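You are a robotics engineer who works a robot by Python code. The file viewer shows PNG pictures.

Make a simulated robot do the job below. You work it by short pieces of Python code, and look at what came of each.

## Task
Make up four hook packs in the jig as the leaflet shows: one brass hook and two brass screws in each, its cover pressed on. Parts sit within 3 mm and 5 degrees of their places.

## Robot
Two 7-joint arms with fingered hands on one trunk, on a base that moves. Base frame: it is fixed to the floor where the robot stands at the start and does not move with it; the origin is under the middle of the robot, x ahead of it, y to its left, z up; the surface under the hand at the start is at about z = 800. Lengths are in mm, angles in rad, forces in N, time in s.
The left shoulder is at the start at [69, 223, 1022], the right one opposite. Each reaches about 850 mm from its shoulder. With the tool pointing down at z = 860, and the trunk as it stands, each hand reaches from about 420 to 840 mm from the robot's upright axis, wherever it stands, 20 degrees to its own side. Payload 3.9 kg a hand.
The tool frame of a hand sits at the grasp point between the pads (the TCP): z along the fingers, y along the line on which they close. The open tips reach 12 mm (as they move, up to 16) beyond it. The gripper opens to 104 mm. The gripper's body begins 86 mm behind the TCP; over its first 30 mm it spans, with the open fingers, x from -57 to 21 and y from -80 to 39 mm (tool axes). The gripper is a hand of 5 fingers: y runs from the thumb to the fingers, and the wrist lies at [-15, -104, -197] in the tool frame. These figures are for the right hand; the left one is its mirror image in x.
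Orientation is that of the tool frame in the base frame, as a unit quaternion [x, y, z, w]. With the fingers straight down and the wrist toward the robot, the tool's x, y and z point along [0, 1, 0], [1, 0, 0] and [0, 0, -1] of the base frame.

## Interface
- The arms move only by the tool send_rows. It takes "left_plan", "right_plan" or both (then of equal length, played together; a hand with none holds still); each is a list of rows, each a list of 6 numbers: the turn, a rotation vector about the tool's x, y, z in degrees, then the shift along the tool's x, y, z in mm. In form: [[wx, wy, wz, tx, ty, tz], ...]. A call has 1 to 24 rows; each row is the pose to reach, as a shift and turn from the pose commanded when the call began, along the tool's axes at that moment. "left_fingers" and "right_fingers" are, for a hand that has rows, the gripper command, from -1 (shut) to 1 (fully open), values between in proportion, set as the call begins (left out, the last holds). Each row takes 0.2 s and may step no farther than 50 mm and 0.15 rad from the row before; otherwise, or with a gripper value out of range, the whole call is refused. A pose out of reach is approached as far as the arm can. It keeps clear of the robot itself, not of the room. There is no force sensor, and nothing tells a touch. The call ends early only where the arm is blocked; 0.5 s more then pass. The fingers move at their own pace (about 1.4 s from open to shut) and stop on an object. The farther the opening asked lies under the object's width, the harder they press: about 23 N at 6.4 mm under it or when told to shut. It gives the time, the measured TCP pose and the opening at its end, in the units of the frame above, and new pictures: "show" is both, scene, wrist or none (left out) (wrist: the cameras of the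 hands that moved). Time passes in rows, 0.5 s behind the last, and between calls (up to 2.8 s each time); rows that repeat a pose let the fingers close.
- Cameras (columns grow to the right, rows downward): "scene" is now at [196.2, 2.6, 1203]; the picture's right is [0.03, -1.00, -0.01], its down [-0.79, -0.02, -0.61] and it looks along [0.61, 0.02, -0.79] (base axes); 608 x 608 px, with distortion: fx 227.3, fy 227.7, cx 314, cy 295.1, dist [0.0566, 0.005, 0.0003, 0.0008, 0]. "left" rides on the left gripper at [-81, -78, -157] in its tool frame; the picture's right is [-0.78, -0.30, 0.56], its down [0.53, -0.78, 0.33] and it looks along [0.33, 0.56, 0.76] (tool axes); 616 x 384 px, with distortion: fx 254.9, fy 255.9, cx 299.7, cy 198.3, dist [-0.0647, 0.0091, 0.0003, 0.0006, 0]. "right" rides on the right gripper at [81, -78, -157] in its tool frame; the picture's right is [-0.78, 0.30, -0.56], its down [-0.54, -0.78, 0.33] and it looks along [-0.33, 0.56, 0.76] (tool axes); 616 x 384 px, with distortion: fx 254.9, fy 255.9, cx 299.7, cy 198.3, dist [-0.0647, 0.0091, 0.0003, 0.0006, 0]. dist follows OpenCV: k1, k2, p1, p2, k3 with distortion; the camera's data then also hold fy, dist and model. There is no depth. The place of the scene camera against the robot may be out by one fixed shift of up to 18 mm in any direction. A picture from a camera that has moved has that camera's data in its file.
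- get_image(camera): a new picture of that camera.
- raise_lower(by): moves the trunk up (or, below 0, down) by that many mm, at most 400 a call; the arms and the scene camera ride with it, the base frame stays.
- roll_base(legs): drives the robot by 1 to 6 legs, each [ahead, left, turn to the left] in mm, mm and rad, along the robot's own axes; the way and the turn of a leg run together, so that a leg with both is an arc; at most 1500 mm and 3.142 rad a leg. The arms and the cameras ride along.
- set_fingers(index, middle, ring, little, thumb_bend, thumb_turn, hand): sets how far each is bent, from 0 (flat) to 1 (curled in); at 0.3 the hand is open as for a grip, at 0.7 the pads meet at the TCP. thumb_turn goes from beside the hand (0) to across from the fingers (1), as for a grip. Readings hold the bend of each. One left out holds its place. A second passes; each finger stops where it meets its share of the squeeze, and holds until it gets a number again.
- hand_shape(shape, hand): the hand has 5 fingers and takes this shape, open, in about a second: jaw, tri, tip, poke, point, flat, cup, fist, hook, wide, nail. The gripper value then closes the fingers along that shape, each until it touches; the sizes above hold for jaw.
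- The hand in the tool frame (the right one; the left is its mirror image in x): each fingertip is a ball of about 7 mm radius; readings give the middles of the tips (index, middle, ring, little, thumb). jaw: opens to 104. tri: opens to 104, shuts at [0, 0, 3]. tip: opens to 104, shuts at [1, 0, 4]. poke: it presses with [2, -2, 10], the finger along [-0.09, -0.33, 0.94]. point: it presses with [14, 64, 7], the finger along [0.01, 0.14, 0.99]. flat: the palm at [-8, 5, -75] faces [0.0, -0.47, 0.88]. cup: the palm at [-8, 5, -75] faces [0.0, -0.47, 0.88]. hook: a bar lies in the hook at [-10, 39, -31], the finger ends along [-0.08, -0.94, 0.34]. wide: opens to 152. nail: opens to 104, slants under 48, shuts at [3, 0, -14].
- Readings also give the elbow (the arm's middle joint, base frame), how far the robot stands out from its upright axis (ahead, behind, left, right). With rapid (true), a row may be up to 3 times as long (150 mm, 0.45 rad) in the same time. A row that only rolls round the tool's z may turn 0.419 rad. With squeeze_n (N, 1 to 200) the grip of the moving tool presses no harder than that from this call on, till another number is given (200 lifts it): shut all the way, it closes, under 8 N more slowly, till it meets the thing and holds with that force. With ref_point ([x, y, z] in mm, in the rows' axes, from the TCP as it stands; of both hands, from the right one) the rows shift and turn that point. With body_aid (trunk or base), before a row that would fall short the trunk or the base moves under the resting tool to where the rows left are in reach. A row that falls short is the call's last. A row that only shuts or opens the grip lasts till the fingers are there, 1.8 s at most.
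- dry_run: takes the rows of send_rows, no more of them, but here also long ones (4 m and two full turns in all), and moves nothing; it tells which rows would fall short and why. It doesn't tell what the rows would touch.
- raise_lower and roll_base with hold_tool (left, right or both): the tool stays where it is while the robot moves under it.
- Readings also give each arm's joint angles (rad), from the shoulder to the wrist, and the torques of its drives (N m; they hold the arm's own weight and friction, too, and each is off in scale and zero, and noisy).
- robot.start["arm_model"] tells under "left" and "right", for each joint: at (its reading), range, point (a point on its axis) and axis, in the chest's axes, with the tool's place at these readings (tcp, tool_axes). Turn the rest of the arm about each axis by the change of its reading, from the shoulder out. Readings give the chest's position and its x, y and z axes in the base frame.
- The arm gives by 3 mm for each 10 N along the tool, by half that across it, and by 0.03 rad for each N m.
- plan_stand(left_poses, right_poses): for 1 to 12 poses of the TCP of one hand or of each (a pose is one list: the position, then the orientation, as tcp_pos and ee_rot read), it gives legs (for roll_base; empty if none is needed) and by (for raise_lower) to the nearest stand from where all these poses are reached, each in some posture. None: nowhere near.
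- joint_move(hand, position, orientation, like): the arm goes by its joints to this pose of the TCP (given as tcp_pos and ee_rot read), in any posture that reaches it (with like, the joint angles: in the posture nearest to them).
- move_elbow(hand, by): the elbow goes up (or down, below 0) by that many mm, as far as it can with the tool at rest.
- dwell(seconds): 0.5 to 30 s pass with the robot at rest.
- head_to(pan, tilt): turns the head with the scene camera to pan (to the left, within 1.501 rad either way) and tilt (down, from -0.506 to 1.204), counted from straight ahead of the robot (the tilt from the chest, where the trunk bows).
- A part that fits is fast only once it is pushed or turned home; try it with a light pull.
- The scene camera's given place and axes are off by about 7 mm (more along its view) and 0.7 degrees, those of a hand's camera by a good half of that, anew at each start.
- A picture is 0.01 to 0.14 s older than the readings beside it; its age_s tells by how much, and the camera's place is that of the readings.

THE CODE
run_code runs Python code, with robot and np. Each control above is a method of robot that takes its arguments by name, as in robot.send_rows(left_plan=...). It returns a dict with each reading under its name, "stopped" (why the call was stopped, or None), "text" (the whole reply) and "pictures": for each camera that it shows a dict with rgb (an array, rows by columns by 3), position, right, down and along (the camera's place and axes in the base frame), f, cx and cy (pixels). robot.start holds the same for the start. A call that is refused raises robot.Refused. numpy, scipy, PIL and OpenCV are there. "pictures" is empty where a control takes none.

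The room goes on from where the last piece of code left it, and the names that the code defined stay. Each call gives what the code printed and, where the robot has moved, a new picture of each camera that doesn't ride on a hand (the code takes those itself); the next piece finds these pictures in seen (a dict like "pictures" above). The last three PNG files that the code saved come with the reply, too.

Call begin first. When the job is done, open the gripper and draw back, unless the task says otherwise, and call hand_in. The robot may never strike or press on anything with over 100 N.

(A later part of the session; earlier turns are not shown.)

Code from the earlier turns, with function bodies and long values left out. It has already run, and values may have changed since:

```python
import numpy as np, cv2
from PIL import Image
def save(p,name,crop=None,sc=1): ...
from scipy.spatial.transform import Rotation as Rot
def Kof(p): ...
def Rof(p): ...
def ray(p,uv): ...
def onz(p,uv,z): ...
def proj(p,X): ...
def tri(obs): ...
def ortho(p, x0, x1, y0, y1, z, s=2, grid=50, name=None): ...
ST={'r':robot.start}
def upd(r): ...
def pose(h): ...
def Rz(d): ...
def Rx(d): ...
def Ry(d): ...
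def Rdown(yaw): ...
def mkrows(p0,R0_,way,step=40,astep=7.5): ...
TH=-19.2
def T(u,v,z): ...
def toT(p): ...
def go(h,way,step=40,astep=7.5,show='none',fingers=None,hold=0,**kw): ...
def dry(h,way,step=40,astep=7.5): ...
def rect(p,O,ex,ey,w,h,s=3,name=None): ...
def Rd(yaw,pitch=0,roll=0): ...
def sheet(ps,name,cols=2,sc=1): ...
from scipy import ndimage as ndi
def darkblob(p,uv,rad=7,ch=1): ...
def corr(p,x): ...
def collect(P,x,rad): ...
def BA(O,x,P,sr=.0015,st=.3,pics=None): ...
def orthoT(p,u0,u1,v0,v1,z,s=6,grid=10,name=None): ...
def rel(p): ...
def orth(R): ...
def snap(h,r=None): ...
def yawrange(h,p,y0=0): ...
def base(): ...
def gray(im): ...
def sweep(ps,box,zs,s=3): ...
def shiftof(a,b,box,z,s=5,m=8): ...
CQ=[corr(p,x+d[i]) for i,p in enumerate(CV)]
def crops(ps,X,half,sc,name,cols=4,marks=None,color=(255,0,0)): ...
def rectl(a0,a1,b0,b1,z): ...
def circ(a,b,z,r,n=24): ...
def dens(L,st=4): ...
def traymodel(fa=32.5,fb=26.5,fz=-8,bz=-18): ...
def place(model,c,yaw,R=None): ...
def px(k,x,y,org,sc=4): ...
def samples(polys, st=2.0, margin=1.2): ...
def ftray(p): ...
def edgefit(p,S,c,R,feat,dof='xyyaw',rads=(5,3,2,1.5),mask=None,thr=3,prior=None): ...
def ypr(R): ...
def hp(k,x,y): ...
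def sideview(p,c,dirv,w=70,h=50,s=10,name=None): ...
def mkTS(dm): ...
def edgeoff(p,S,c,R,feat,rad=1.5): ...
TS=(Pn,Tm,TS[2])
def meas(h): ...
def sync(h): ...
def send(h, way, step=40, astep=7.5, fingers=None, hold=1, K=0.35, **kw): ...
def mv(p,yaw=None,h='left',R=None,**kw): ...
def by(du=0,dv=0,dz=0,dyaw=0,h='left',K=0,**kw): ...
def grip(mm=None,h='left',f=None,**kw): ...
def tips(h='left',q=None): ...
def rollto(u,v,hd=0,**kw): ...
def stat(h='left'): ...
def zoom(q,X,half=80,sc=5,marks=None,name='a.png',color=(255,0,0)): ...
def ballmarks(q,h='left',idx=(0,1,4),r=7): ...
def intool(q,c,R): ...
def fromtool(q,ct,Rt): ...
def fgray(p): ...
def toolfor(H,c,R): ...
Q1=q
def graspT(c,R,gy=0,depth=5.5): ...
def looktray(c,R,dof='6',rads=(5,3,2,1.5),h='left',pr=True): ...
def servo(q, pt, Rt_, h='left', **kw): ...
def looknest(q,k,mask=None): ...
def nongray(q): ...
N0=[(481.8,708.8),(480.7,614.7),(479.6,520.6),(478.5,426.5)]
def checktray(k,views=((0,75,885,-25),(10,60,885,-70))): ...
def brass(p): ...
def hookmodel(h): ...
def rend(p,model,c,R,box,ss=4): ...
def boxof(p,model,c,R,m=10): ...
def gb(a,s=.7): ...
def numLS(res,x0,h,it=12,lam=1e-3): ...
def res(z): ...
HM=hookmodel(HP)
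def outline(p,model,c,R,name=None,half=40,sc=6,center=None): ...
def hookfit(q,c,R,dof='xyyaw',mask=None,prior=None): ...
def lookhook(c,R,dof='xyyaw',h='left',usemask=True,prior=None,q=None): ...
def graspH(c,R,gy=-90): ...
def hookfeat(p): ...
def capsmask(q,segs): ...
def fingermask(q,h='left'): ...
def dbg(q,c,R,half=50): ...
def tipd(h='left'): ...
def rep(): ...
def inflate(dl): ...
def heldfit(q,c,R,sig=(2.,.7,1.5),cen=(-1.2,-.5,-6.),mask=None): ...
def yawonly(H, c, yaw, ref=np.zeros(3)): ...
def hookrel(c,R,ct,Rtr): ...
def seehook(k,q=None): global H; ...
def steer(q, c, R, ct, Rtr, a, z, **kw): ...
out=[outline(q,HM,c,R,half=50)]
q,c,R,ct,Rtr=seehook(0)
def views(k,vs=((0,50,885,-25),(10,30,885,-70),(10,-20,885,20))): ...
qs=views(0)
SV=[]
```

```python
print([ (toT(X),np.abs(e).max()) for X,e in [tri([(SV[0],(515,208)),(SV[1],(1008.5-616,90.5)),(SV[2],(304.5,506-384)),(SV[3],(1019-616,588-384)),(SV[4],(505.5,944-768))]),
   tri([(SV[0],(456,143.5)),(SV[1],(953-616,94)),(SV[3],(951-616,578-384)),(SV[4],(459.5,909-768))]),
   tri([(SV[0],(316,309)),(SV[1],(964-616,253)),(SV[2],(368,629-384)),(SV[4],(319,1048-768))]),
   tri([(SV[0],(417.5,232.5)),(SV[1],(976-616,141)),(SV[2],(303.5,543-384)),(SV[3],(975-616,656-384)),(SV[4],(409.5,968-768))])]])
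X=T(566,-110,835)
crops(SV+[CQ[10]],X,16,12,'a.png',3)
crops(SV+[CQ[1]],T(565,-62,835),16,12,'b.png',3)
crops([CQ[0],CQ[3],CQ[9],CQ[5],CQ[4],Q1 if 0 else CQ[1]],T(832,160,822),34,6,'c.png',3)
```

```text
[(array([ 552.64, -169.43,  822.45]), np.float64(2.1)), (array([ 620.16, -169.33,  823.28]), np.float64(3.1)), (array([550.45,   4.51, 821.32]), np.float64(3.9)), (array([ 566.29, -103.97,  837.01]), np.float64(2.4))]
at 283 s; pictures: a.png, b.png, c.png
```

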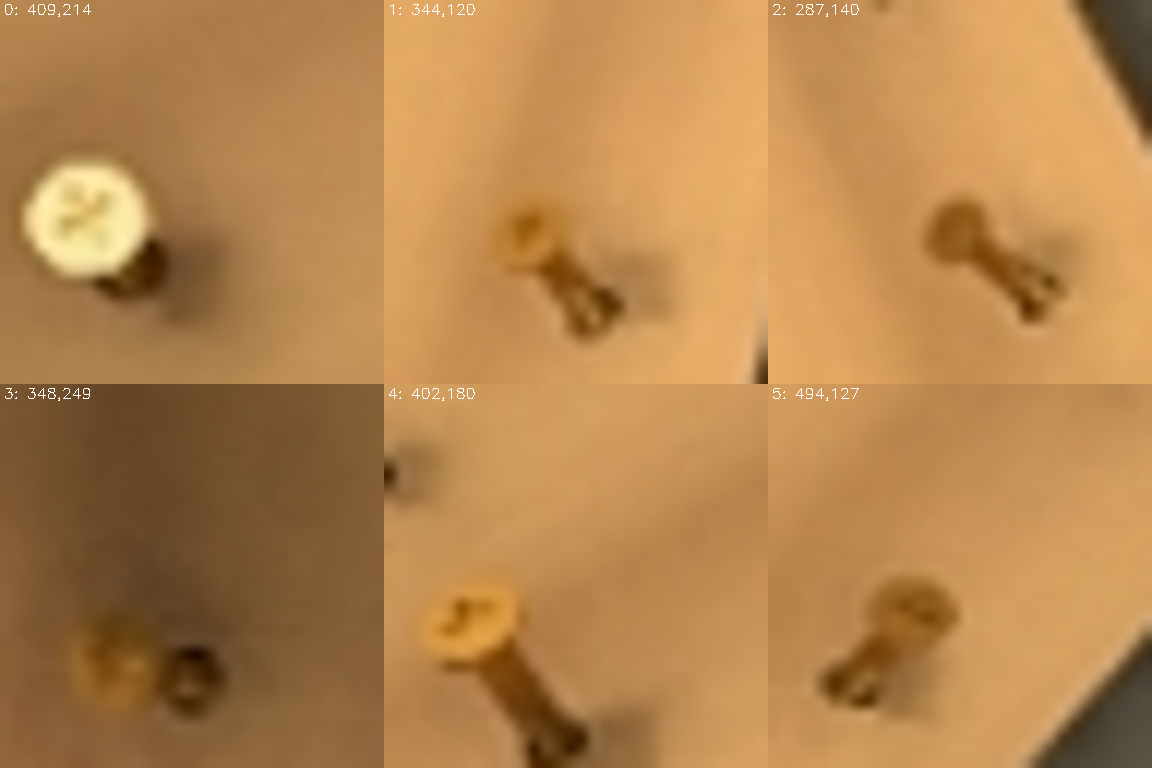

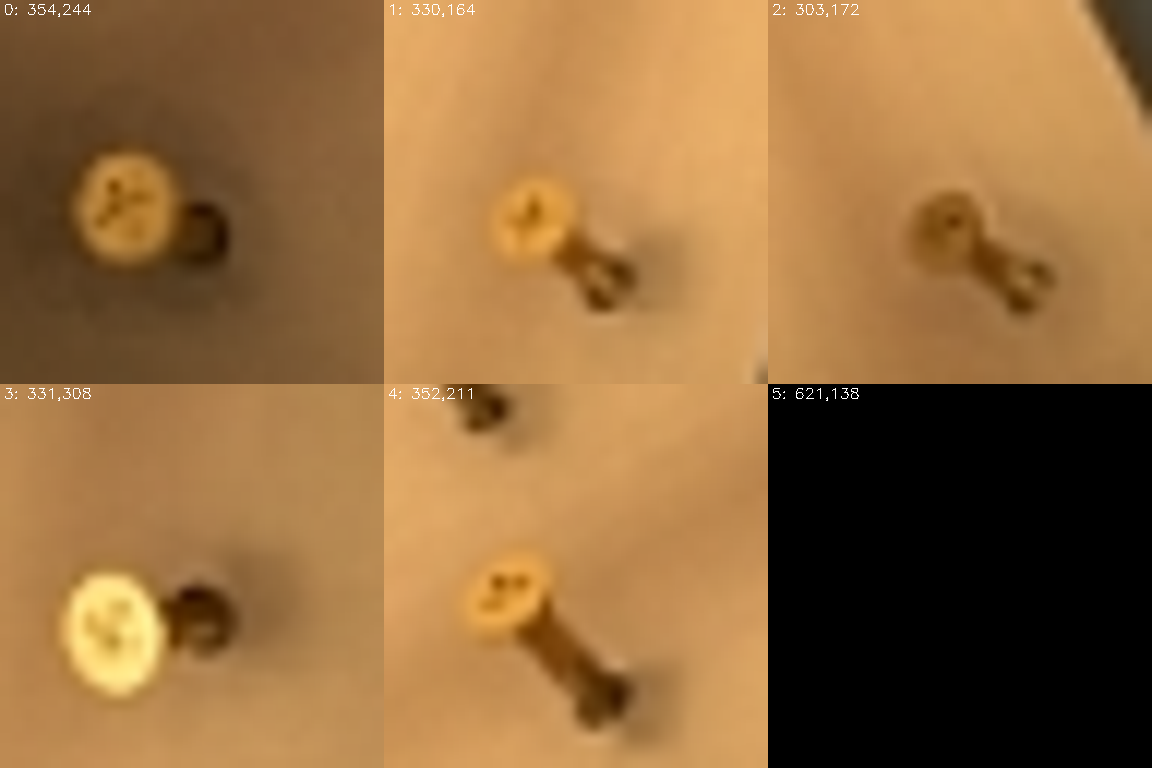

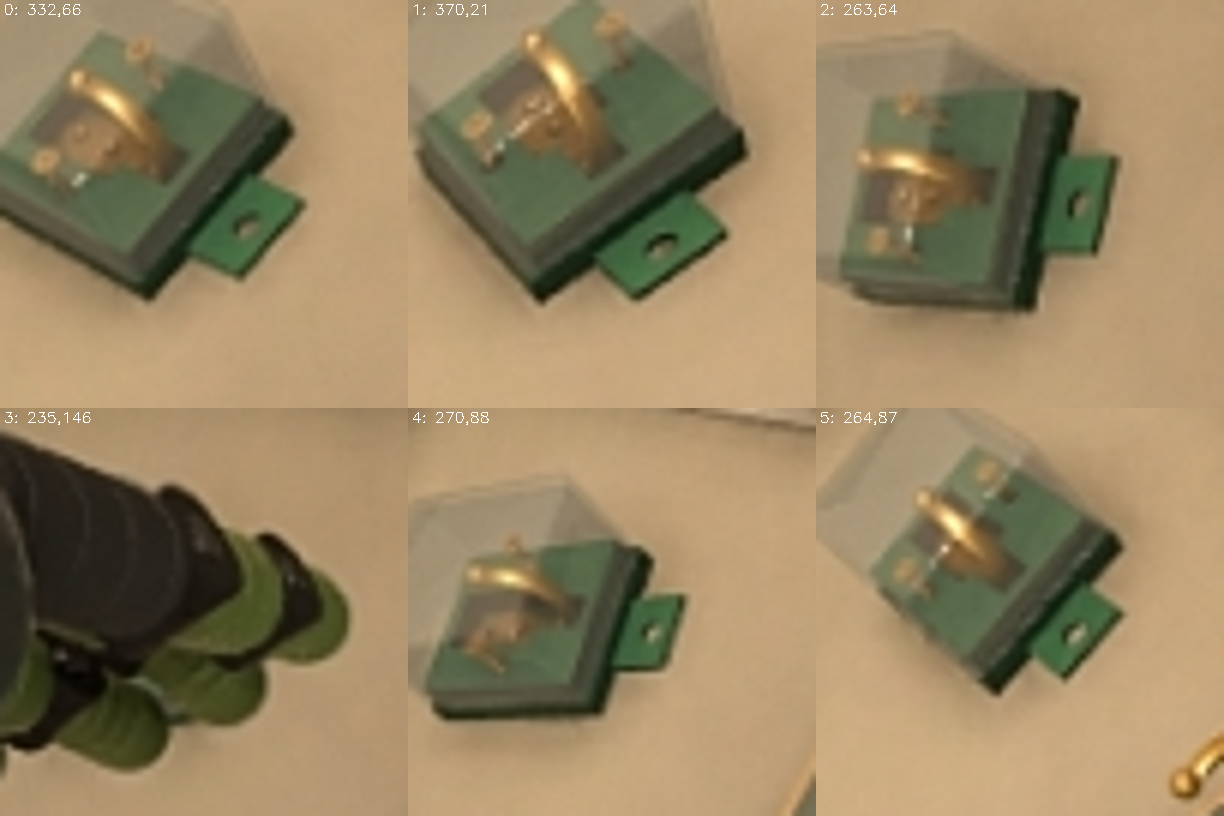

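```python
ob=[(0,(127,207),(197,236),(354,244)),(1,(150,218),(223,283),(330,164)),(2,(179,232),(258,285),(303,172)),(3,(113,249),(203,236),(331,308)),(4,(123,208),(218,316),(352,211))]
for j in (1,2):
    X,e=tri([(SV[o[0]],px(0,*o[j],o[3],12)) for o in ob]);print(toT(X),np.abs(e).max())
mv((470,100,900),0)
upd(robot.hand_shape(shape='tri',hand='left'))
out=[]
def ft(): return np.array(ST['r']['left_fingertips'])
def showtips(lbl):
    q=snap('left');print(lbl,ft()[[0,1,4]].tolist(),ST['r']['left_bend'],ST['r']['left_gripper_width'])
    crops([q],q['tcp'],36,5,'t.png',1,ballmarks(q)+[np.array([q['tcp']+q['Rt']@[0,1,z] for z in (-2,23)])]);out.append(np.array(Image.open('t.png')))
for w in (8,1):
    grip(w);showtips(f'tri {w}')
for b in (.66,.70,.72):
    upd(robot.set_fingers(index=b,middle=b,thumb_bend=b,hand='left'));showtips(f'set {b}')
for tt in (.9,):
    upd(robot.set_fingers(thumb_turn=tt,hand='left'));showtips(f'turn {tt}')
sheet(out,'a.png',3);import os;os.remove('t.png')
```

```text
[566.47 -58.17 839.05] 1.9
[566.21 -58.18 825.65] 2.1
tri 8 [[-9.1, 11.2, 4.0], [9.3, 10.2, 4.3], [0.3, -12.3, 3.2]] [0.67, 0.67, 0.95, 0.96, 0.67, 1.0] 7.3
tri 1 [[-9.0, 6.1, 4.6], [9.0, 4.5, 3.3], [0.8, -4.9, 3.1]] [0.7, 0.71, 0.96, 0.97, 0.7, 1.0] 0.3
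set 0.66 [[-9.1, 7.7, 3.6], [8.1, 7.8, 3.6], [-1.0, -6.2, 2.3]] [0.7, 0.7, 0.96, 0.97, 0.7, 1.0] 0.9
set 0.7 [[-8.3, 8.7, 2.7], [8.3, 6.9, 4.9], [0.2, -7.8, 2.2]] [0.7, 0.7, 0.96, 0.97, 0.7, 1.0] 2.5
set 0.72 [[-6.7, 6.5, 2.7], [8.0, 5.9, 1.9], [0.0, -5.5, 2.0]] [0.71, 0.71, 0.96, 0.97, 0.71, 1.0] 0.0
turn 0.9 [[-6.7, 6.5, 2.7], [8.6, 3.7, 2.0], [-2.4, -5.6, 3.5]] [0.71, 0.71, 0.96, 0.97, 0.7, 1.0] 0.0
at 292 s; pictures: scene, a.png
```

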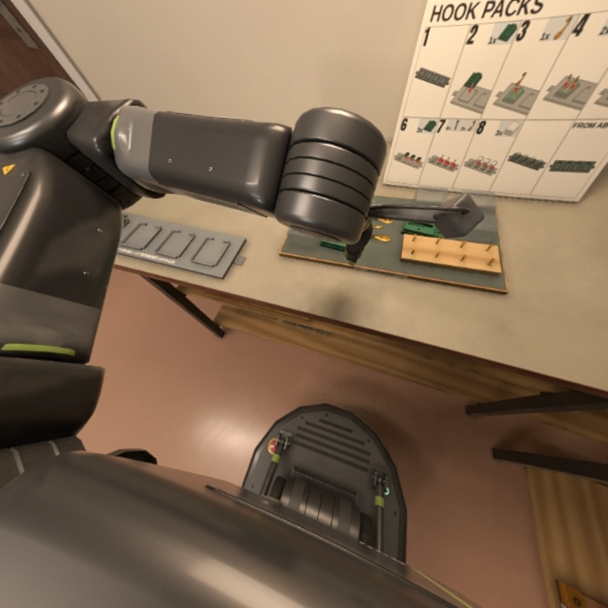

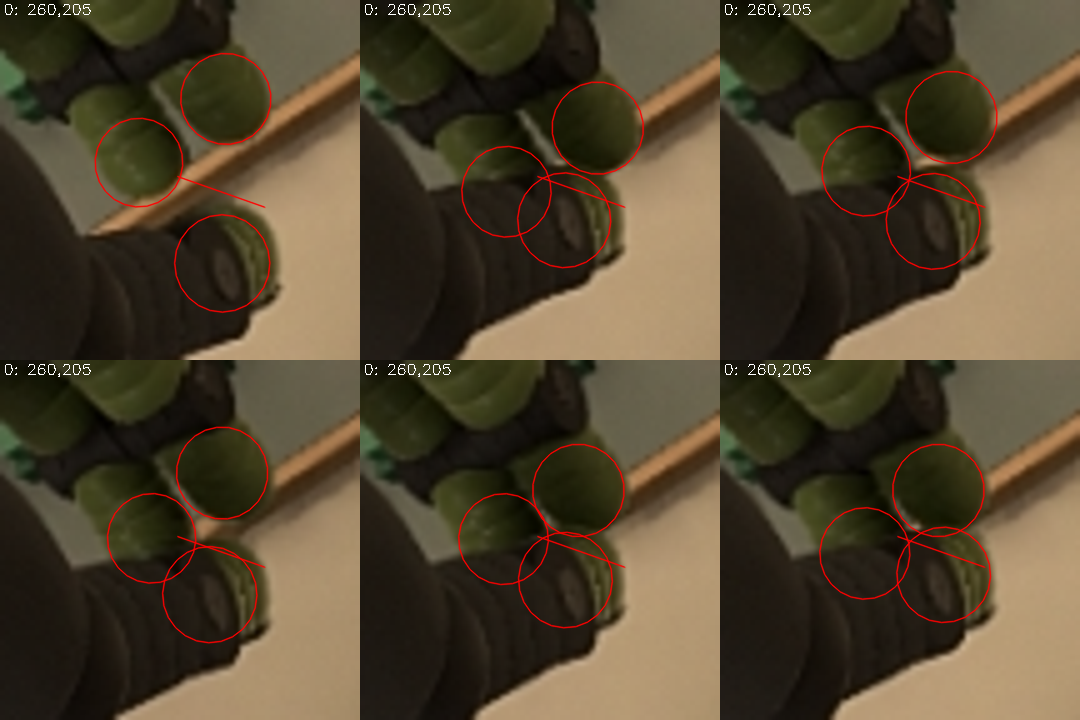

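```python
out=[]
grip(20,squeeze_n=5);showtips('tri 20')
for b in (.66,.68,.69,.70,.71):
    r=upd(robot.set_fingers(index=b,middle=b,thumb_bend=b,hand='left'));showtips(f'set {b}')
print(r['text'])
sheet(out,'a.png',3);os.remove('t.png')
```

```text
tri 20 [[-9.3, 16.9, 4.2], [8.5, 17.3, 4.5], [-0.2, -17.5, 2.5]] [0.62, 0.63, 0.95, 0.96, 0.62, 1.0] 19.6
set 0.66 [[-5.7, 11.8, 4.3], [9.7, 11.6, 4.6], [-0.5, -13.2, 3.1]] [0.66, 0.66, 0.95, 0.96, 0.65, 1.0] 11.5
set 0.68 [[-6.8, 9.8, 3.9], [11.4, 9.6, 4.4], [0.4, -10.5, 3.3]] [0.68, 0.68, 0.95, 0.96, 0.68, 1.0] 6.4
set 0.69 [[-5.8, 8.7, 4.3], [11.3, 8.6, 3.8], [0.4, -9.2, 3.1]] [0.68, 0.7, 0.95, 0.96, 0.68, 1.0] 4.0
set 0.7 [[-5.7, 7.0, 3.5], [10.8, 7.1, 3.8], [-0.6, -8.3, 3.6]] [0.7, 0.7, 0.95, 0.96, 0.7, 1.0] 0.8
set 0.71 [[-5.7, 7.0, 3.5], [10.8, 4.2, 2.1], [-1.0, -7.2, 4.1]] [0.7, 0.71, 0.95, 0.96, 0.7, 1.0] 0.1
t: 297.7
left_tcp_pos: [474.3, -59.9, 901.0]
left_ee_rot: [0.817, 0.577, 0.001, 0.0]
left_gripper_width: 0.1
left_shape: fingers
left_bend: [0.7, 0.71, 0.95, 0.96, 0.7, 1.0]
left_fingertips: [[-5.7, 7.0, 3.5], [10.8, 4.2, 2.1], [25.0, -7.8, -55.6], [37.4, -7.7, -62.9], [-1.0, -7.2, 4.1]]
left_joint angles: [1.887, 0.482, -1.419, 2.22, 1.127, -1.765, 1.66]
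left_joint torques: [9.63, 0.2, 4.4, -1.2, -0.99, -0.03, -0.07]
left_elbow: [512.4, 261.2, 1066.1]
right_tcp_pos: [425.5, -444.7, 1081.2]
right_ee_rot: [0.82, 0.572, -0.001, -0.001]
right_gripper_width: 103.9
right_shape: jaw
right_bend: [0.3, 0.3, 0.3, 0.3, 0.3, 0.97]
right_fingertips: [[5.9, 57.9, 3.0], [-11.2, 59.0, 4.2], [-28.5, 59.2, -0.6], [-42.9, 56.6, -19.1], [0.7, -59.7, 2.1]]
right_joint angles: [1.988, 1.038, -1.004, 1.709, -1.768, 1.791, -2.545]
right_joint torques: [10.46, -1.03, 4.1, 0.12, -0.4, -0.76, -0.2]
right_elbow: [111.3, -502.3, 1074.5]
trunk travel left (down, up): [-155.0, 237.0]
robot x, y, heading: [48.6, 43.4, -0.343]
stands out: [593.0, 430.0, 420.0, 574.0]
chest position: [77.1, 32.6, 1034.7]
chest axes: [[0.9238, -0.3258, -0.2011], [0.3328, 0.943, 0.0012], [0.1892, -0.068, 0.9796]]
head pan, tilt: [0.3, 0.85]
at 298 s; pictures: scene, a.png
```

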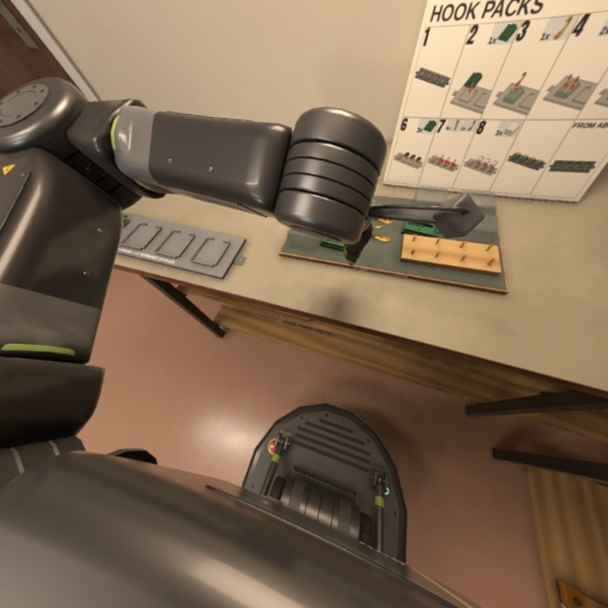

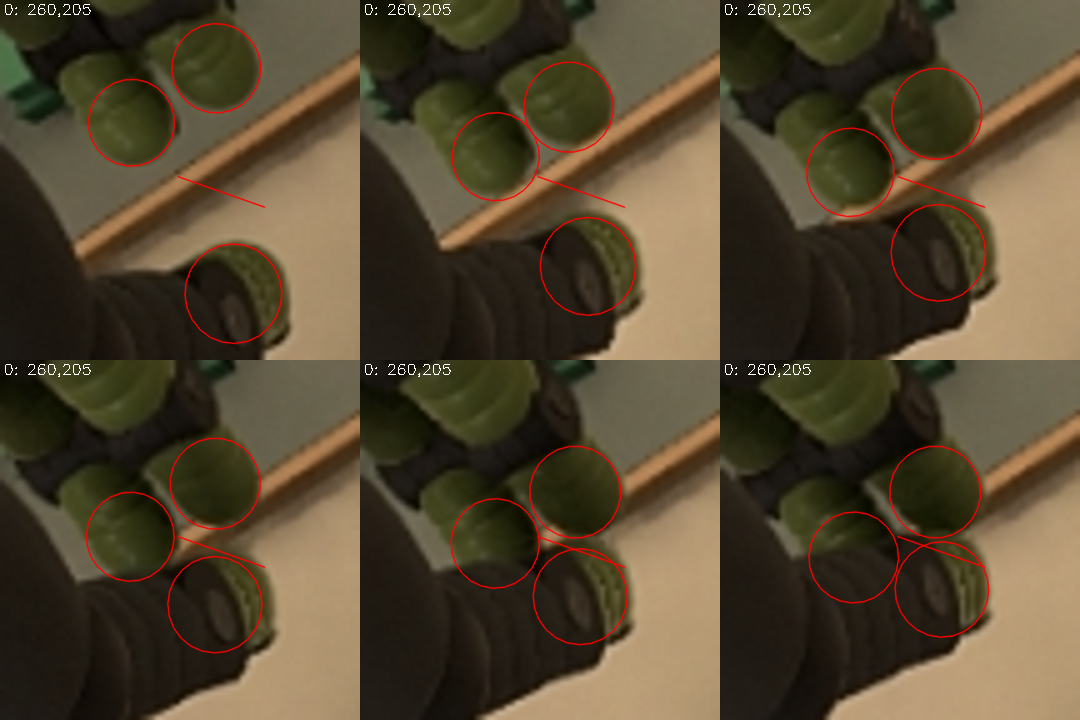

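```python
def fwood(p):
    im=p['rgb'].astype(np.float32);return im[...,0]-.6*im[...,2]
def blockS(hw,hl): return samples([(rectl(-hw,hw,-hl,hl,0),1)],st=3,margin=3)
BV=[CQ[i] for i in (1,2,4,5,6,7,8,10)]
zs=np.arange(818,832,.5)
o=sweep([CQ[i] for i in (1,2,4,7,8,10)],(545,625,-6,12),zs,3);print('block',zs[o.argmax()],o.max())
zb=zs[o.argmax()]
sheet([orthoT(p,540,630,-180,15,zb,6,10) for p in (CQ[10],CQ[7])],'a.png',1)
o=sweep([CQ[i] for i in (1,2,4,7,8,10)],(561,572,-17,-6),np.arange(830,846,.5),6);print('head',np.arange(830,846,.5)[o.argmax()],o.max())
crops([CQ[i] for i in (1,2,4,7,8,10)],T(566,-12,832),16,12,'b.png',3)
```

```text
block 824.5 0.86072385
head 830.0 0.39699966
at 298 s; pictures: a.png, b.png
```

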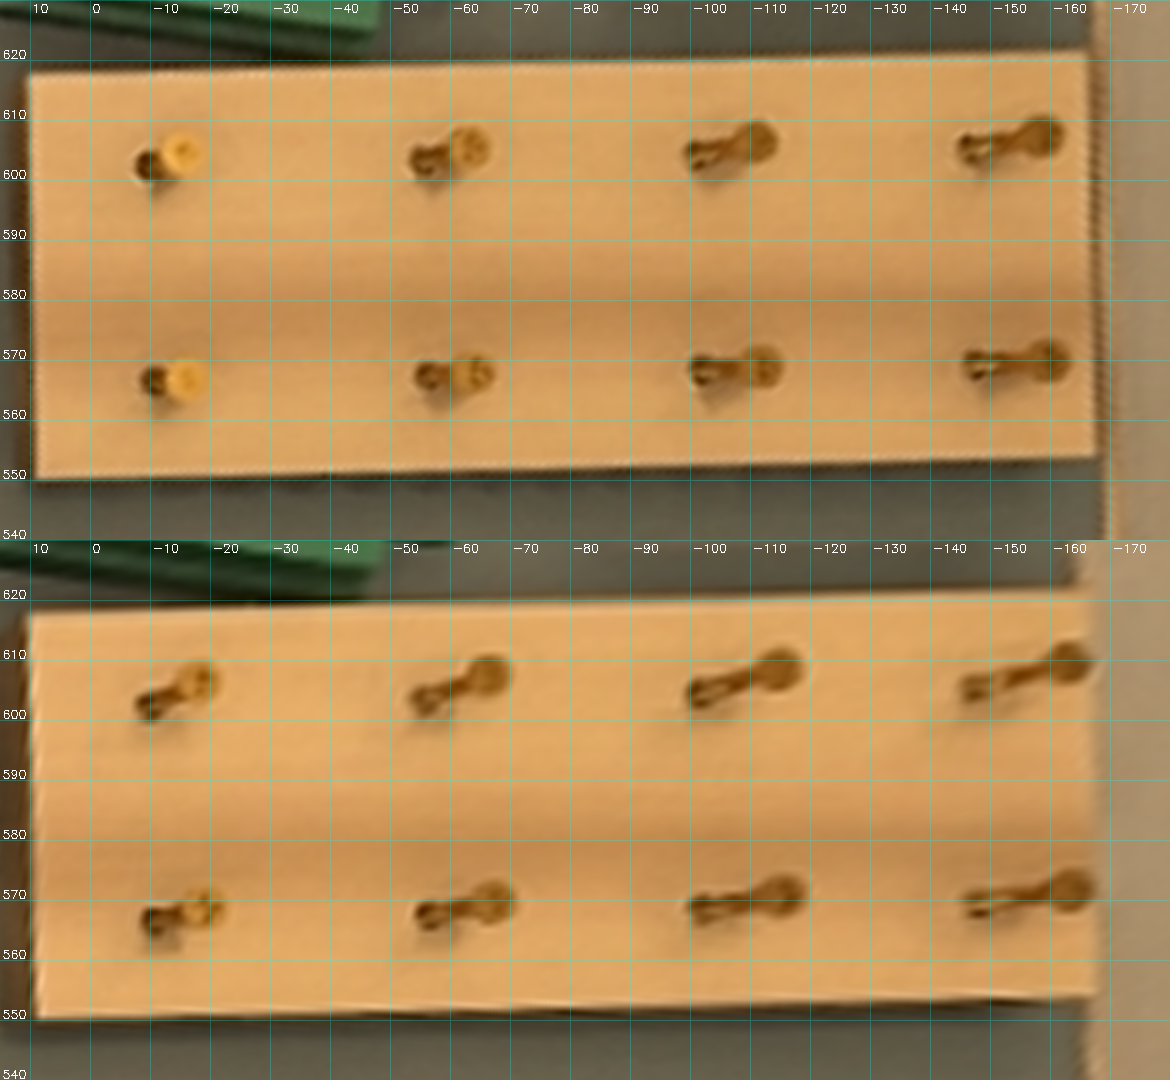

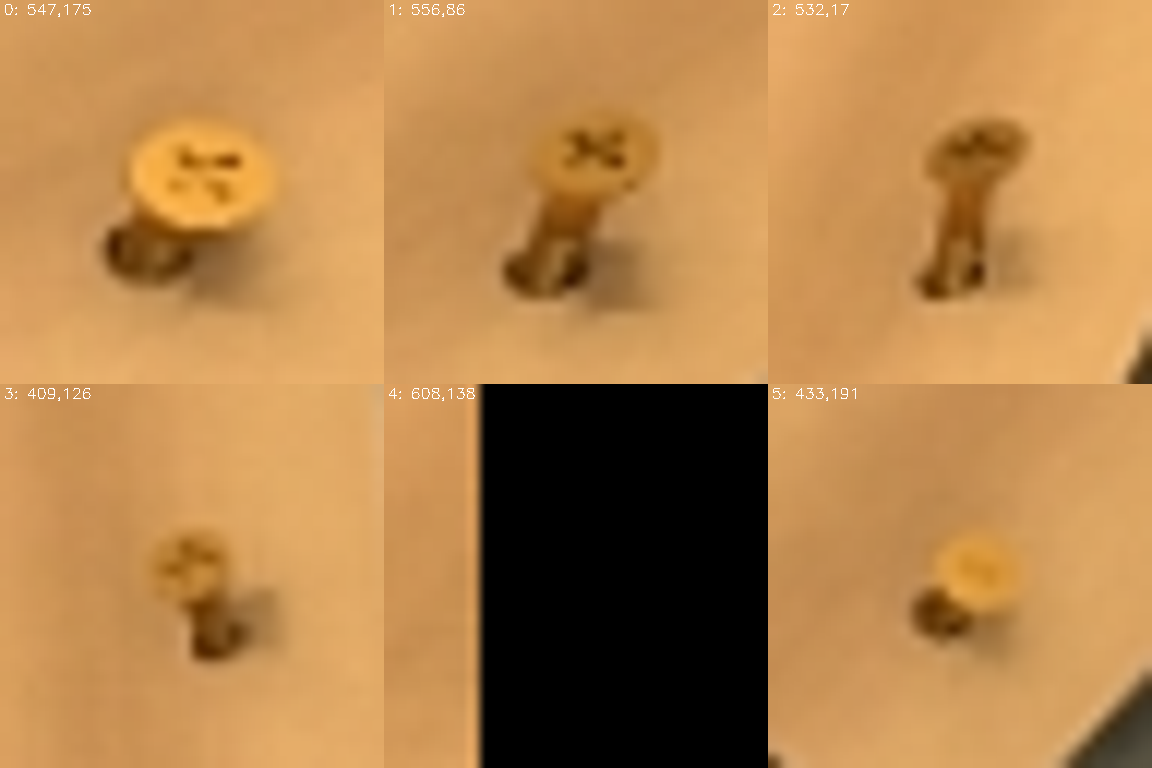

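```python
ob=[(1,(202,174),(150,250),(547,175)),(2,(210,155),(163,271),(556,86)),(4,(208,153),(184,278),(532,17)),(7,(193,183),(219,252),(409,126)),(10,(210,188),(173,230),(433,191))]
XS=[]
for j in (1,2):
    X,e=tri([(CQ[o[0]],px(0,*o[j],o[3],12)) for o in ob]);print(toT(X),np.abs(e).max());XS.append(X)
BS=blockS(33.8,88.5);cB0=T(586,-78.8,824.5);RB0=Rz(TH+1.2)
for i in (7,10,6):
    c,R,st=edgefit(CQ[i],BS,cB0,RB0,fwood(CQ[i]),thr=10);print(toT(c),ypr(R)[0],st,(XS[1]-c)@R)
def holeB(i,j): return np.array([(-18,18)[i],68.4-45.6*j,0])
def screwwire(top,L=13.5): return [circ(0,0,0,3.75)+top,np.array([top,top-[0,0,L]]),circ(0,0,-L,2.3)+top]
def lookblock(q=None,dof='xyyaw'):
    q=q or snap('left');m=ndi.binary_dilation(handmask(q),iterations=2)
    c,R,st=edgefit(q,BS,cB0,RB0,fwood(q),dof=dof,thr=10,mask=m,rads=(5,3,2,1.5));print('block',toT(c),ypr(R),st);return q,c,R
def handmask(q):
    im=q['rgb'].astype(np.float32)+1;Rr,G,B=im[...,0],im[...,1],im[...,2]
    lime=(G/Rr>.88)&(G/Rr<1.28)&(B/G<.5)
    t=ft();segs=[(t[4],t[4]+[0,-9,-20],9.5),(t[4]+[0,-9,-20],[0,-35,-60],12),([0,-35,-60],[0,-30,-100],20),(t[0],t[0]+[0,10,-20],8),(t[0]+[0,10,-20],[-6,35,-50],9),(t[1],t[1]+[0,10,-20],8),([-6,35,-50],[0,10,-100],14)]
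    return capsmask(q,segs)|ndi.binary_opening(lime,iterations=1)
CAGE=np.array([1.7,1.0,0])
def fing(i,m,t):
    r=upd(robot.set_fingers(index=i,middle=m,thumb_bend=t,hand='left'));print('tips',ft()[[0,1,4]].tolist(),r['left_bend'],r['left_gripper_width']);return r
grip(20,squeeze_n=5);fing(.65,.65,.65)
def cagepose(hole,yaw,h): 
    Rt=Rd(yaw);return hole+[0,0,h]-Rt@CAGE,Rt
pt,Rt_=cagepose(cB0+RB0@holeB(0,0),0,13.5)
send('left',[(pt+[0,0,60],Rt_)]);send('left',[(pt+[0,0,22],Rt_)],step=15,hold=2)
q,cb,Rb=lookblock();lookblock(q,'xyzyaw')
zoom(q,q['tcp']+[0,0,-25],60,8,sum([screwwire(cb+Rb@holeB(i,j)+[0,0,13.5]) for i in (0,1) for j in (0,1)],[])+place([rectl(-33.8,33.8,-88.5,88.5,0)],cb,0,Rb))
```

```text
[566.38 -10.75 838.37] 0.3
[566.32 -10.87 824.73] 0.2
[585.85 -78.78 824.5 ] 1.200879622964073 (153, 152, 0.09) [-18.1   68.31   0.23]
[585.76 -78.68 824.5 ] 1.2132871887739534 (158, 144, 0.05) [-18.    68.21   0.23]
[585.68 -79.14 824.5 ] 1.2050272013821757 (156, 156, 0.07) [-17.92  68.66   0.23]
tips [[-5.8, 14.1, 3.6], [11.0, 14.0, 3.1], [-0.1, -14.2, 3.5]] [0.65, 0.65, 0.95, 0.96, 0.65, 1.0] 14.2
block [585.35 -81.4  824.5 ] [ 1.2 -0.   0. ] (128, 124, 0.15)
block [585.85 -81.81 823.45] [ 1.15 -0.    0.  ] (128, 128, 0.04)
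at 302 s; pictures: scene, a.png
```

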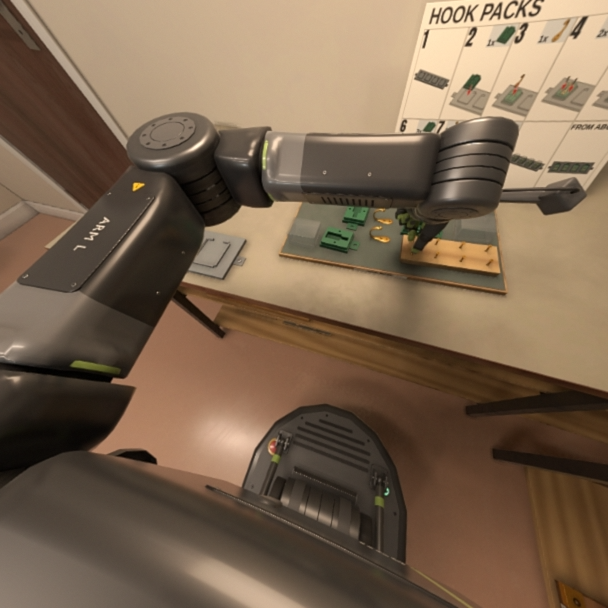

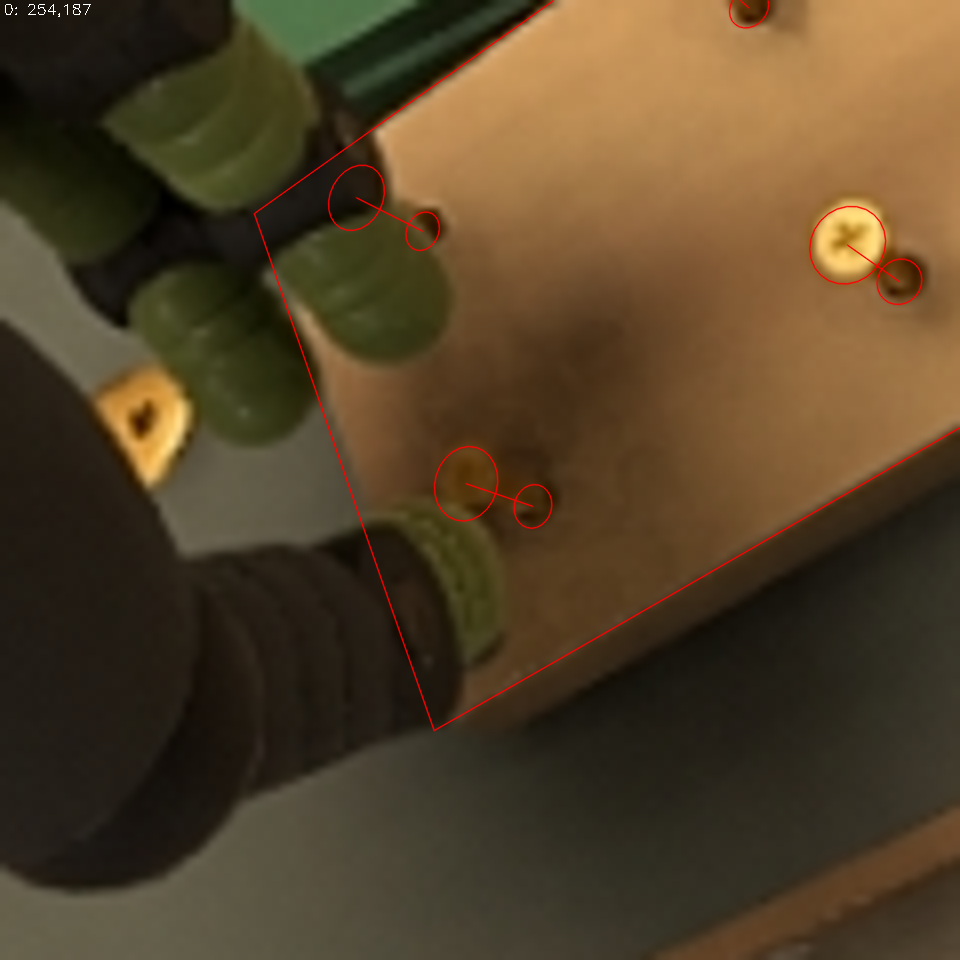

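```python
def down_to_screw(i,j,yaw,h):
    q,cb,Rb=lookblock(dof='xyzyaw');hole=cb+Rb@holeB(i,j)
    print('  hole in tool',(hole-q['tcp'])@q['Rt'])
    pt,Rt_=cagepose(hole,yaw,h);servo(q,pt,Rt_,step=6,hold=2)
def pic(q,marks=None,half=36,sc=6,off=8):
    cc=proj(q,q['tcp']+q['Rt']@[0,0,off])[0];u0,v0=int(cc[0])-half,int(cc[1])-half
    im=np.array(Image.fromarray(q['rgb']).crop((u0,v0,u0+2*half,v0+2*half)).resize((2*half*sc,2*half*sc),Image.BICUBIC))
    im=(255*(im/255.)**.65).astype(np.uint8)
    for m in marks or []:
        uv=(proj(q,m)-[u0,v0]+.5)*sc-.5
        cv2.polylines(im,[np.round(uv*16).astype(np.int32)],False,(255,0,0),1,cv2.LINE_AA,4)
    cv2.putText(im,f'{u0},{v0} x{sc}',(3,14),0,.5,(255,255,255),1)
    return im
def seeblock(i,j):
    q,cb,Rb=lookblock(dof='xyzyaw');hole=cb+Rb@holeB(i,j);print('  hole in tool',(hole-q['tcp'])@q['Rt']);out.append(pic(q,[circ(0,0,0,2.3)+hole]));return q
out=[]
down_to_screw(0,0,0,15);down_to_screw(0,0,0,13);q=seeblock(0,0)
fing(.685,.69,.685);q=seeblock(0,0)
fing(.70,.708,.70);q=seeblock(0,0)
by(dz=3);q=seeblock(0,0)
by(dz=3);q=seeblock(0,0);print(ft()[[0,1,4]].tolist())
sheet(out,'a.png',3)
```

```text
block [585.85 -81.81 823.44] [ 1.15 -0.    0.  ] (127, 127, 0.04)
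  hole in tool [-1.2  -0.52 33.95]
block [584.6  -78.75 824.79] [ 1.29 -0.    0.  ] (115, 115, 0.03)
  hole in tool [ 2.73  0.52 16.22]
block [585.41 -79.25 825.25] [ 1.13 -0.    0.  ] (114, 114, 0.04)
  hole in tool [ 1.64  1.32 12.82]
tips [[-5.3, 8.7, 4.2], [11.7, 8.9, 4.2], [-0.8, -10.7, 3.0]] [0.68, 0.69, 0.95, 0.96, 0.68, 1.0] 5.6
block [585.33 -79.16 825.27] [ 1.14 -0.    0.  ] (116, 116, 0.03)
  hole in tool [ 1.77  1.28 12.92]
tips [[-5.9, 7.0, 3.8], [11.0, 6.6, 4.4], [-1.0, -8.2, 3.0]] [0.69, 0.7, 0.95, 0.96, 0.7, 1.0] 1.7
block [585.31 -79.2  825.29] [ 1.14 -0.    0.  ] (117, 117, 0.03)
  hole in tool [ 1.73  1.28 12.89]
block [585.   -79.75 824.01] [ 1.19 -0.    0.  ] (116, 116, 0.05)
  hole in tool [ 1.65  0.63 15.71]
block [585.72 -80.96 823.69] [ 1.14 -0.    0.  ] (116, 116, 0.04)
  hole in tool [ 1.69  1.03 18.6 ]
[[-5.9, 7.0, 3.8], [11.0, 6.6, 4.4], [-1.0, -8.2, 3.0]]
at 307 s; pictures: scene, a.png
```

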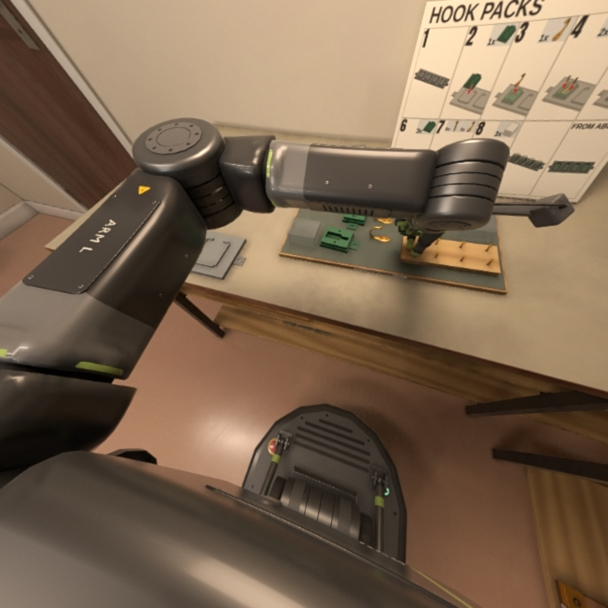

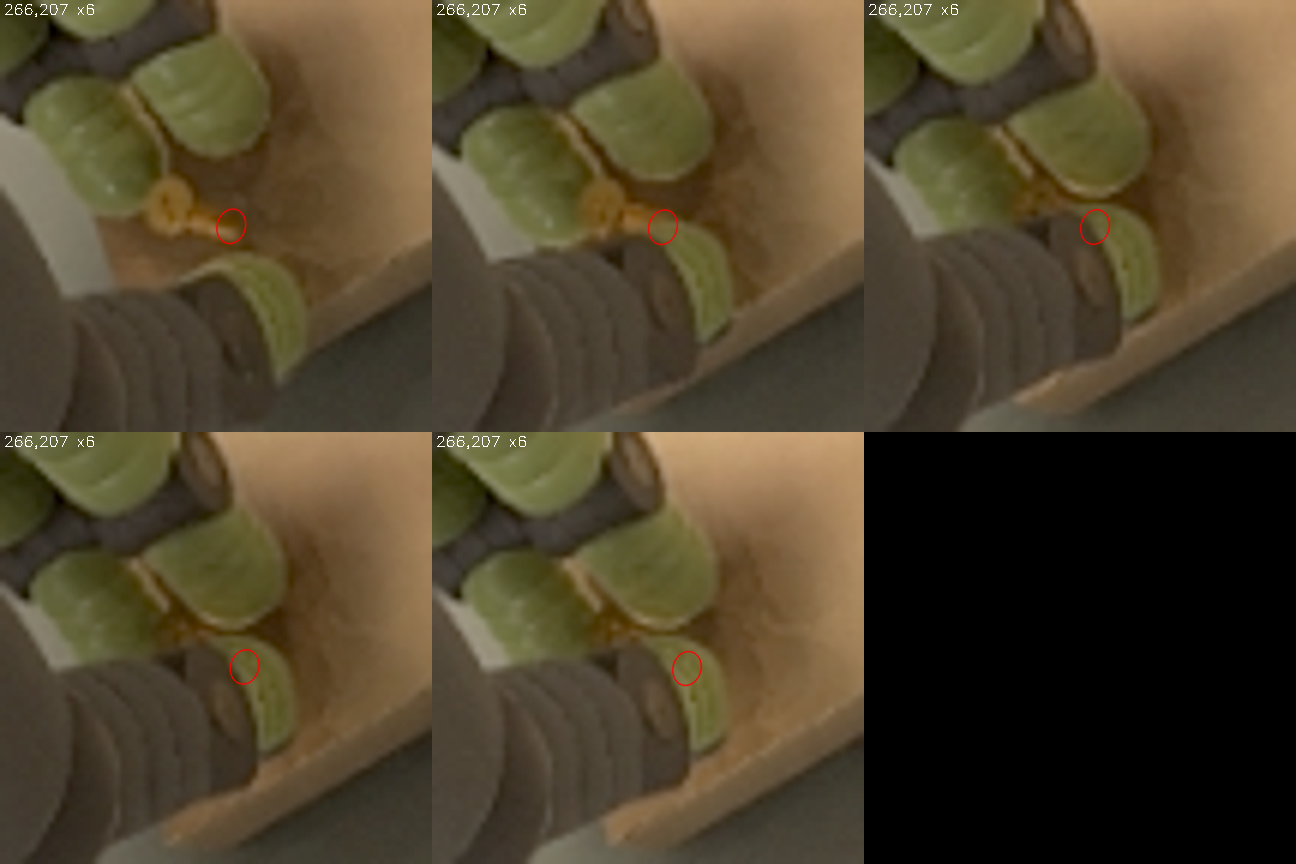

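```python
out=[]
for k in range(4):
    by(dz=4 if k<3 else 10,step=3);q=seeblock(0,0)
print(ft()[[0,1,4]].tolist());sheet(out,'a.png',2)
```

```text
block [583.99 -79.88 824.71] [ 1.19 -0.    0.  ] (123, 123, 0.04)
  hole in tool [ 1.94  0.8  22.36]
block [584.08 -81.08 825.12] [ 1.17 -0.    0.  ] (125, 125, 0.04)
  hole in tool [ 1.29  1.37 26.37]
block [584.75 -80.19 824.95] [ 1.13 -0.    0.  ] (129, 129, 0.04)
  hole in tool [ 1.78  1.8  30.47]
block [584.37 -79.67 825.02] [ 1.25 -0.    0.  ] (128, 127, 0.03)
  hole in tool [ 1.04  1.36 40.06]
[[-5.9, 7.0, 3.8], [11.0, 6.6, 4.4], [-1.0, -8.2, 3.0]]
at 310 s; pictures: scene, a.png
```

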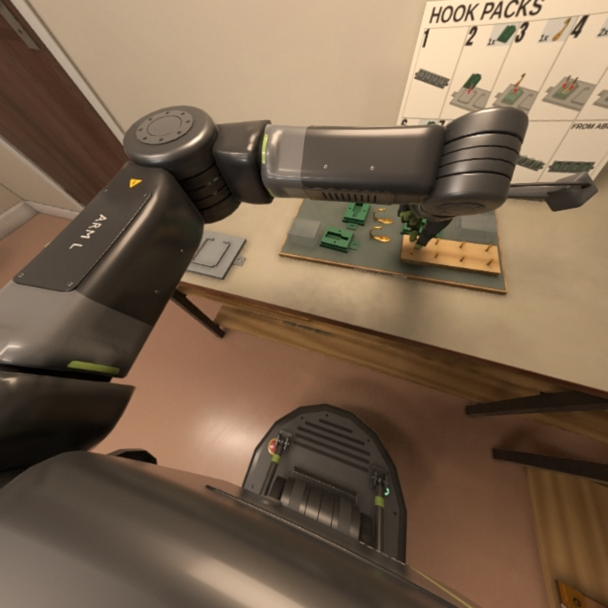

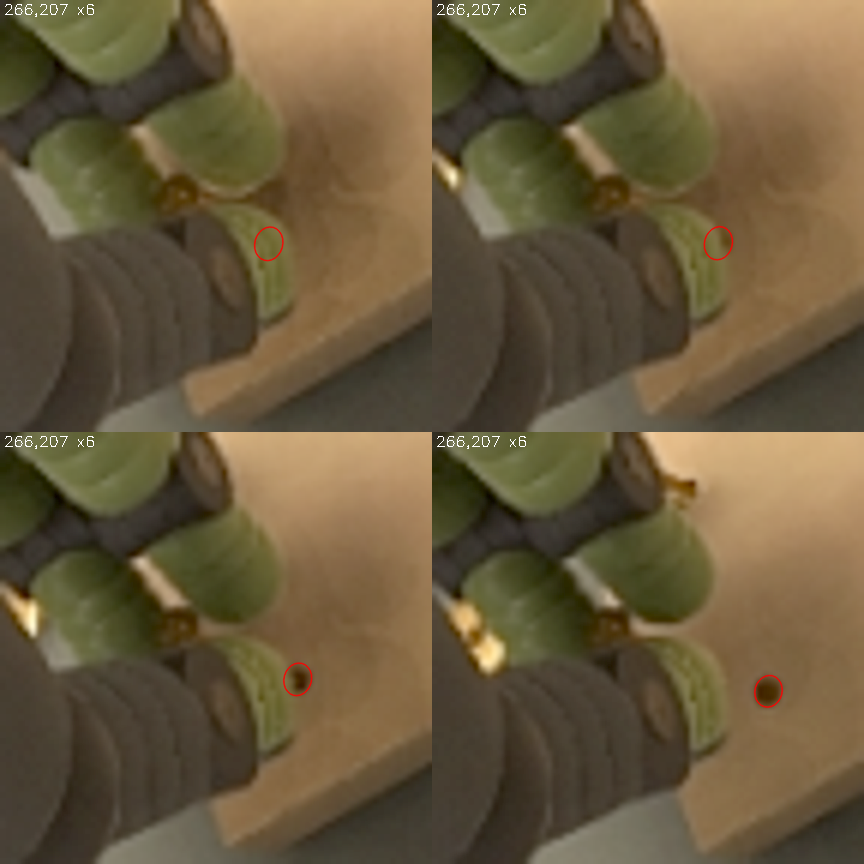

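```python
by(dz=35,step=10);mv((470,150,900),0,step=15)
upd(robot.hand_shape(shape='fist',hand='right'));sync('right')
print(dry('right',[(T(540,-200,1000),Rd(45)),(T(551,0,890),Rd(90))])['text'])
send('right',[(T(540,-200,1000),Rd(45)),(T(551,-40,900),Rd(90)),(T(551,0,890),Rd(90))],step=30)
qr=snap('right');ql=snap('left');save(qr,'a.png',sc=2)
X=ql['tcp']+ql['Rt']@[1.7,1.5,12]
crops([qr],X,30,12,'b.png',1)
Image.fromarray(pic(ql)).save('c.png')
```

```text
right hand would fall short: row 1, 2 (row 1: joint 7 at its end (1 is at the shoulder); short by 26.0 mm and 0.192 rad; another posture of the arm reaches the last pose; with body_aid the robot looks for a place from which the rows are in reach)
right fingertips at the last pose, as now bent (base frame): [[514.0, -185.0, 943.0], [527.0, -191.0, 945.0], [542.0, -198.0, 948.0], [553.0, -202.0, 951.0], [510.0, -154.0, 909.0]]
deviation [  -9.53 -218.8   128.  ] [ -0.16  -0.22 -55.59] ['right hand out of reach, approached as far as the arm can: row 6 (row 6: joint 7 at its end (1 is at the shoulder); short by 10.0 mm and 0.07 rad)']
at 318 s; pictures: scene, a.png, b.png, c.png
```

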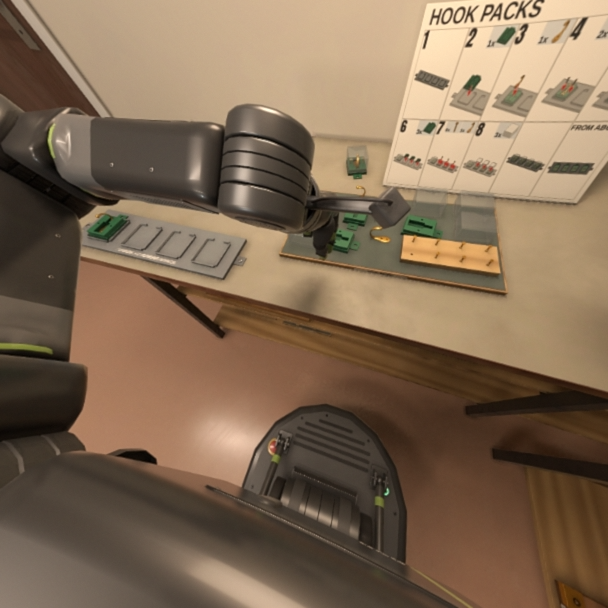

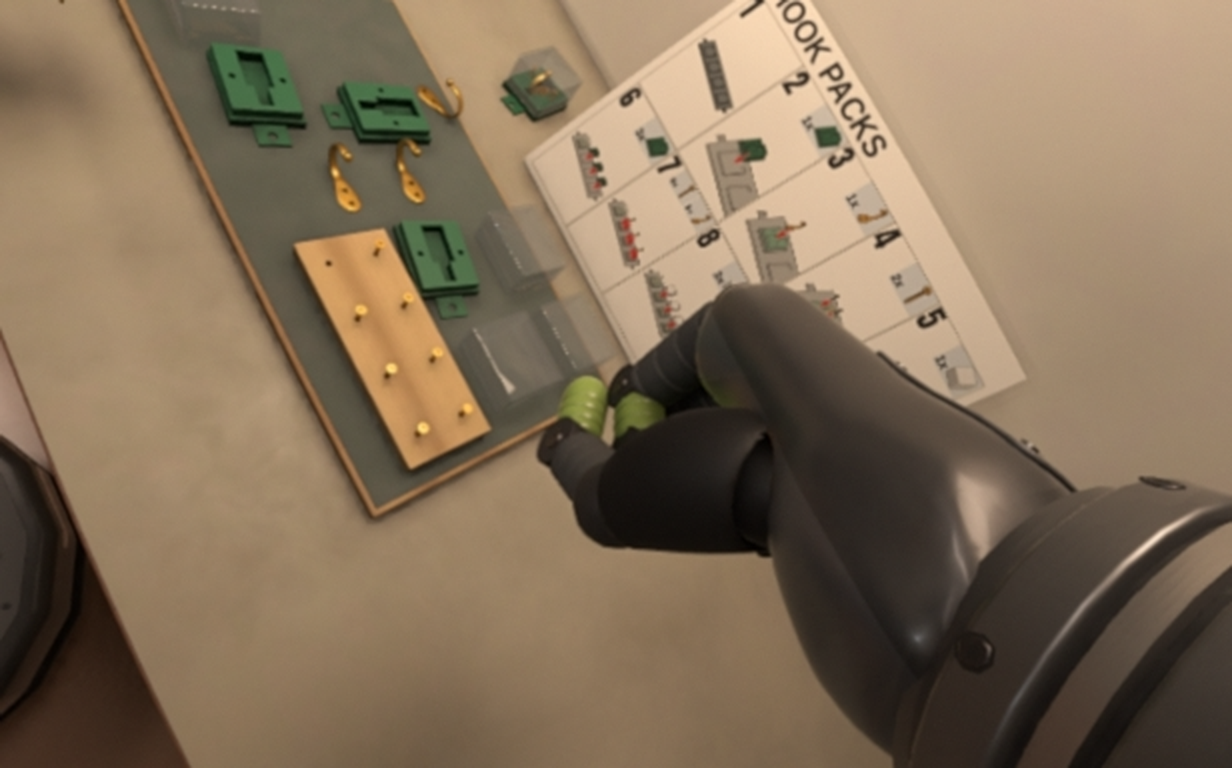

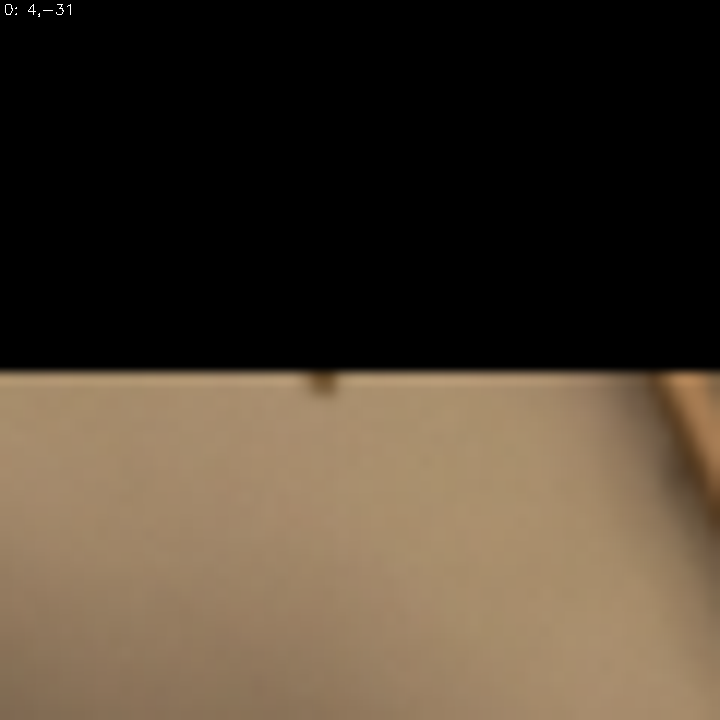

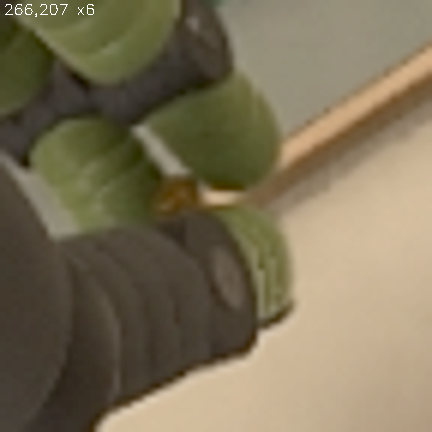

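```python
def ok(h,way):
    t=dry(h,way)['text'].split('\n')[0]
    if not t.startswith('every row'): print('DRY:',t);return False
    return True
mv((480,-300,1120),0,h='right')
r=upd(robot.joint_move(hand='right',position=[float(a) for a in T(480,-300,1120)],orientation=[float(a) for a in Rot.from_matrix(Rd(20)).as_quat()],like=[1.9,.8,-1.0,1.7,1.37,-1.8,.6]))
sync('right');print(r['right_joint angles'],toT(pose('right')[0]))
way=[(T(540,-200,1000),Rd(45)),(T(551,-40,900),Rd(90)),(T(551,0,890),Rd(90))]
if ok('right',way):
    send('right',way,step=30)
    qr=snap('right');ql=snap('left');save(qr,'a.png',sc=2)
    X=ql['tcp']+ql['Rt']@[1.7,1.5,12]
    crops([qr],X,30,12,'b.png',1)
```

```text
Traceback (most recent call last):
  File "code52", line 7, in <module>
    r=upd(robot.joint_move(hand='right',position=[float(a) for a in T(480,-300,1120)],orientation=[float(a) for a in Rot.from_matrix(Rd(20)).as_quat()],like=[1.9,.8,-1.0,1.7,1.37,-1.8,.6]))
          ~~~~~~~~~~~~~~~~^^^^^^^^^^^^^^^^^^^^^^^^^^^^^^^^^^^^^^^^^^^^^^^^^^^^^^^^^^^^^^^^^^^^^^^^^^^^^^^^^^^^^^^^^^^^^^^^^^^^^^^^^^^^^^^^^^^^^^^^^^^^^^^^^^^^^^^^^^^^^^^^^^^^^^^^^^^^^^^^^^
Refused: it found no way there; nothing moved
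at 320 s; pictures: scene
```

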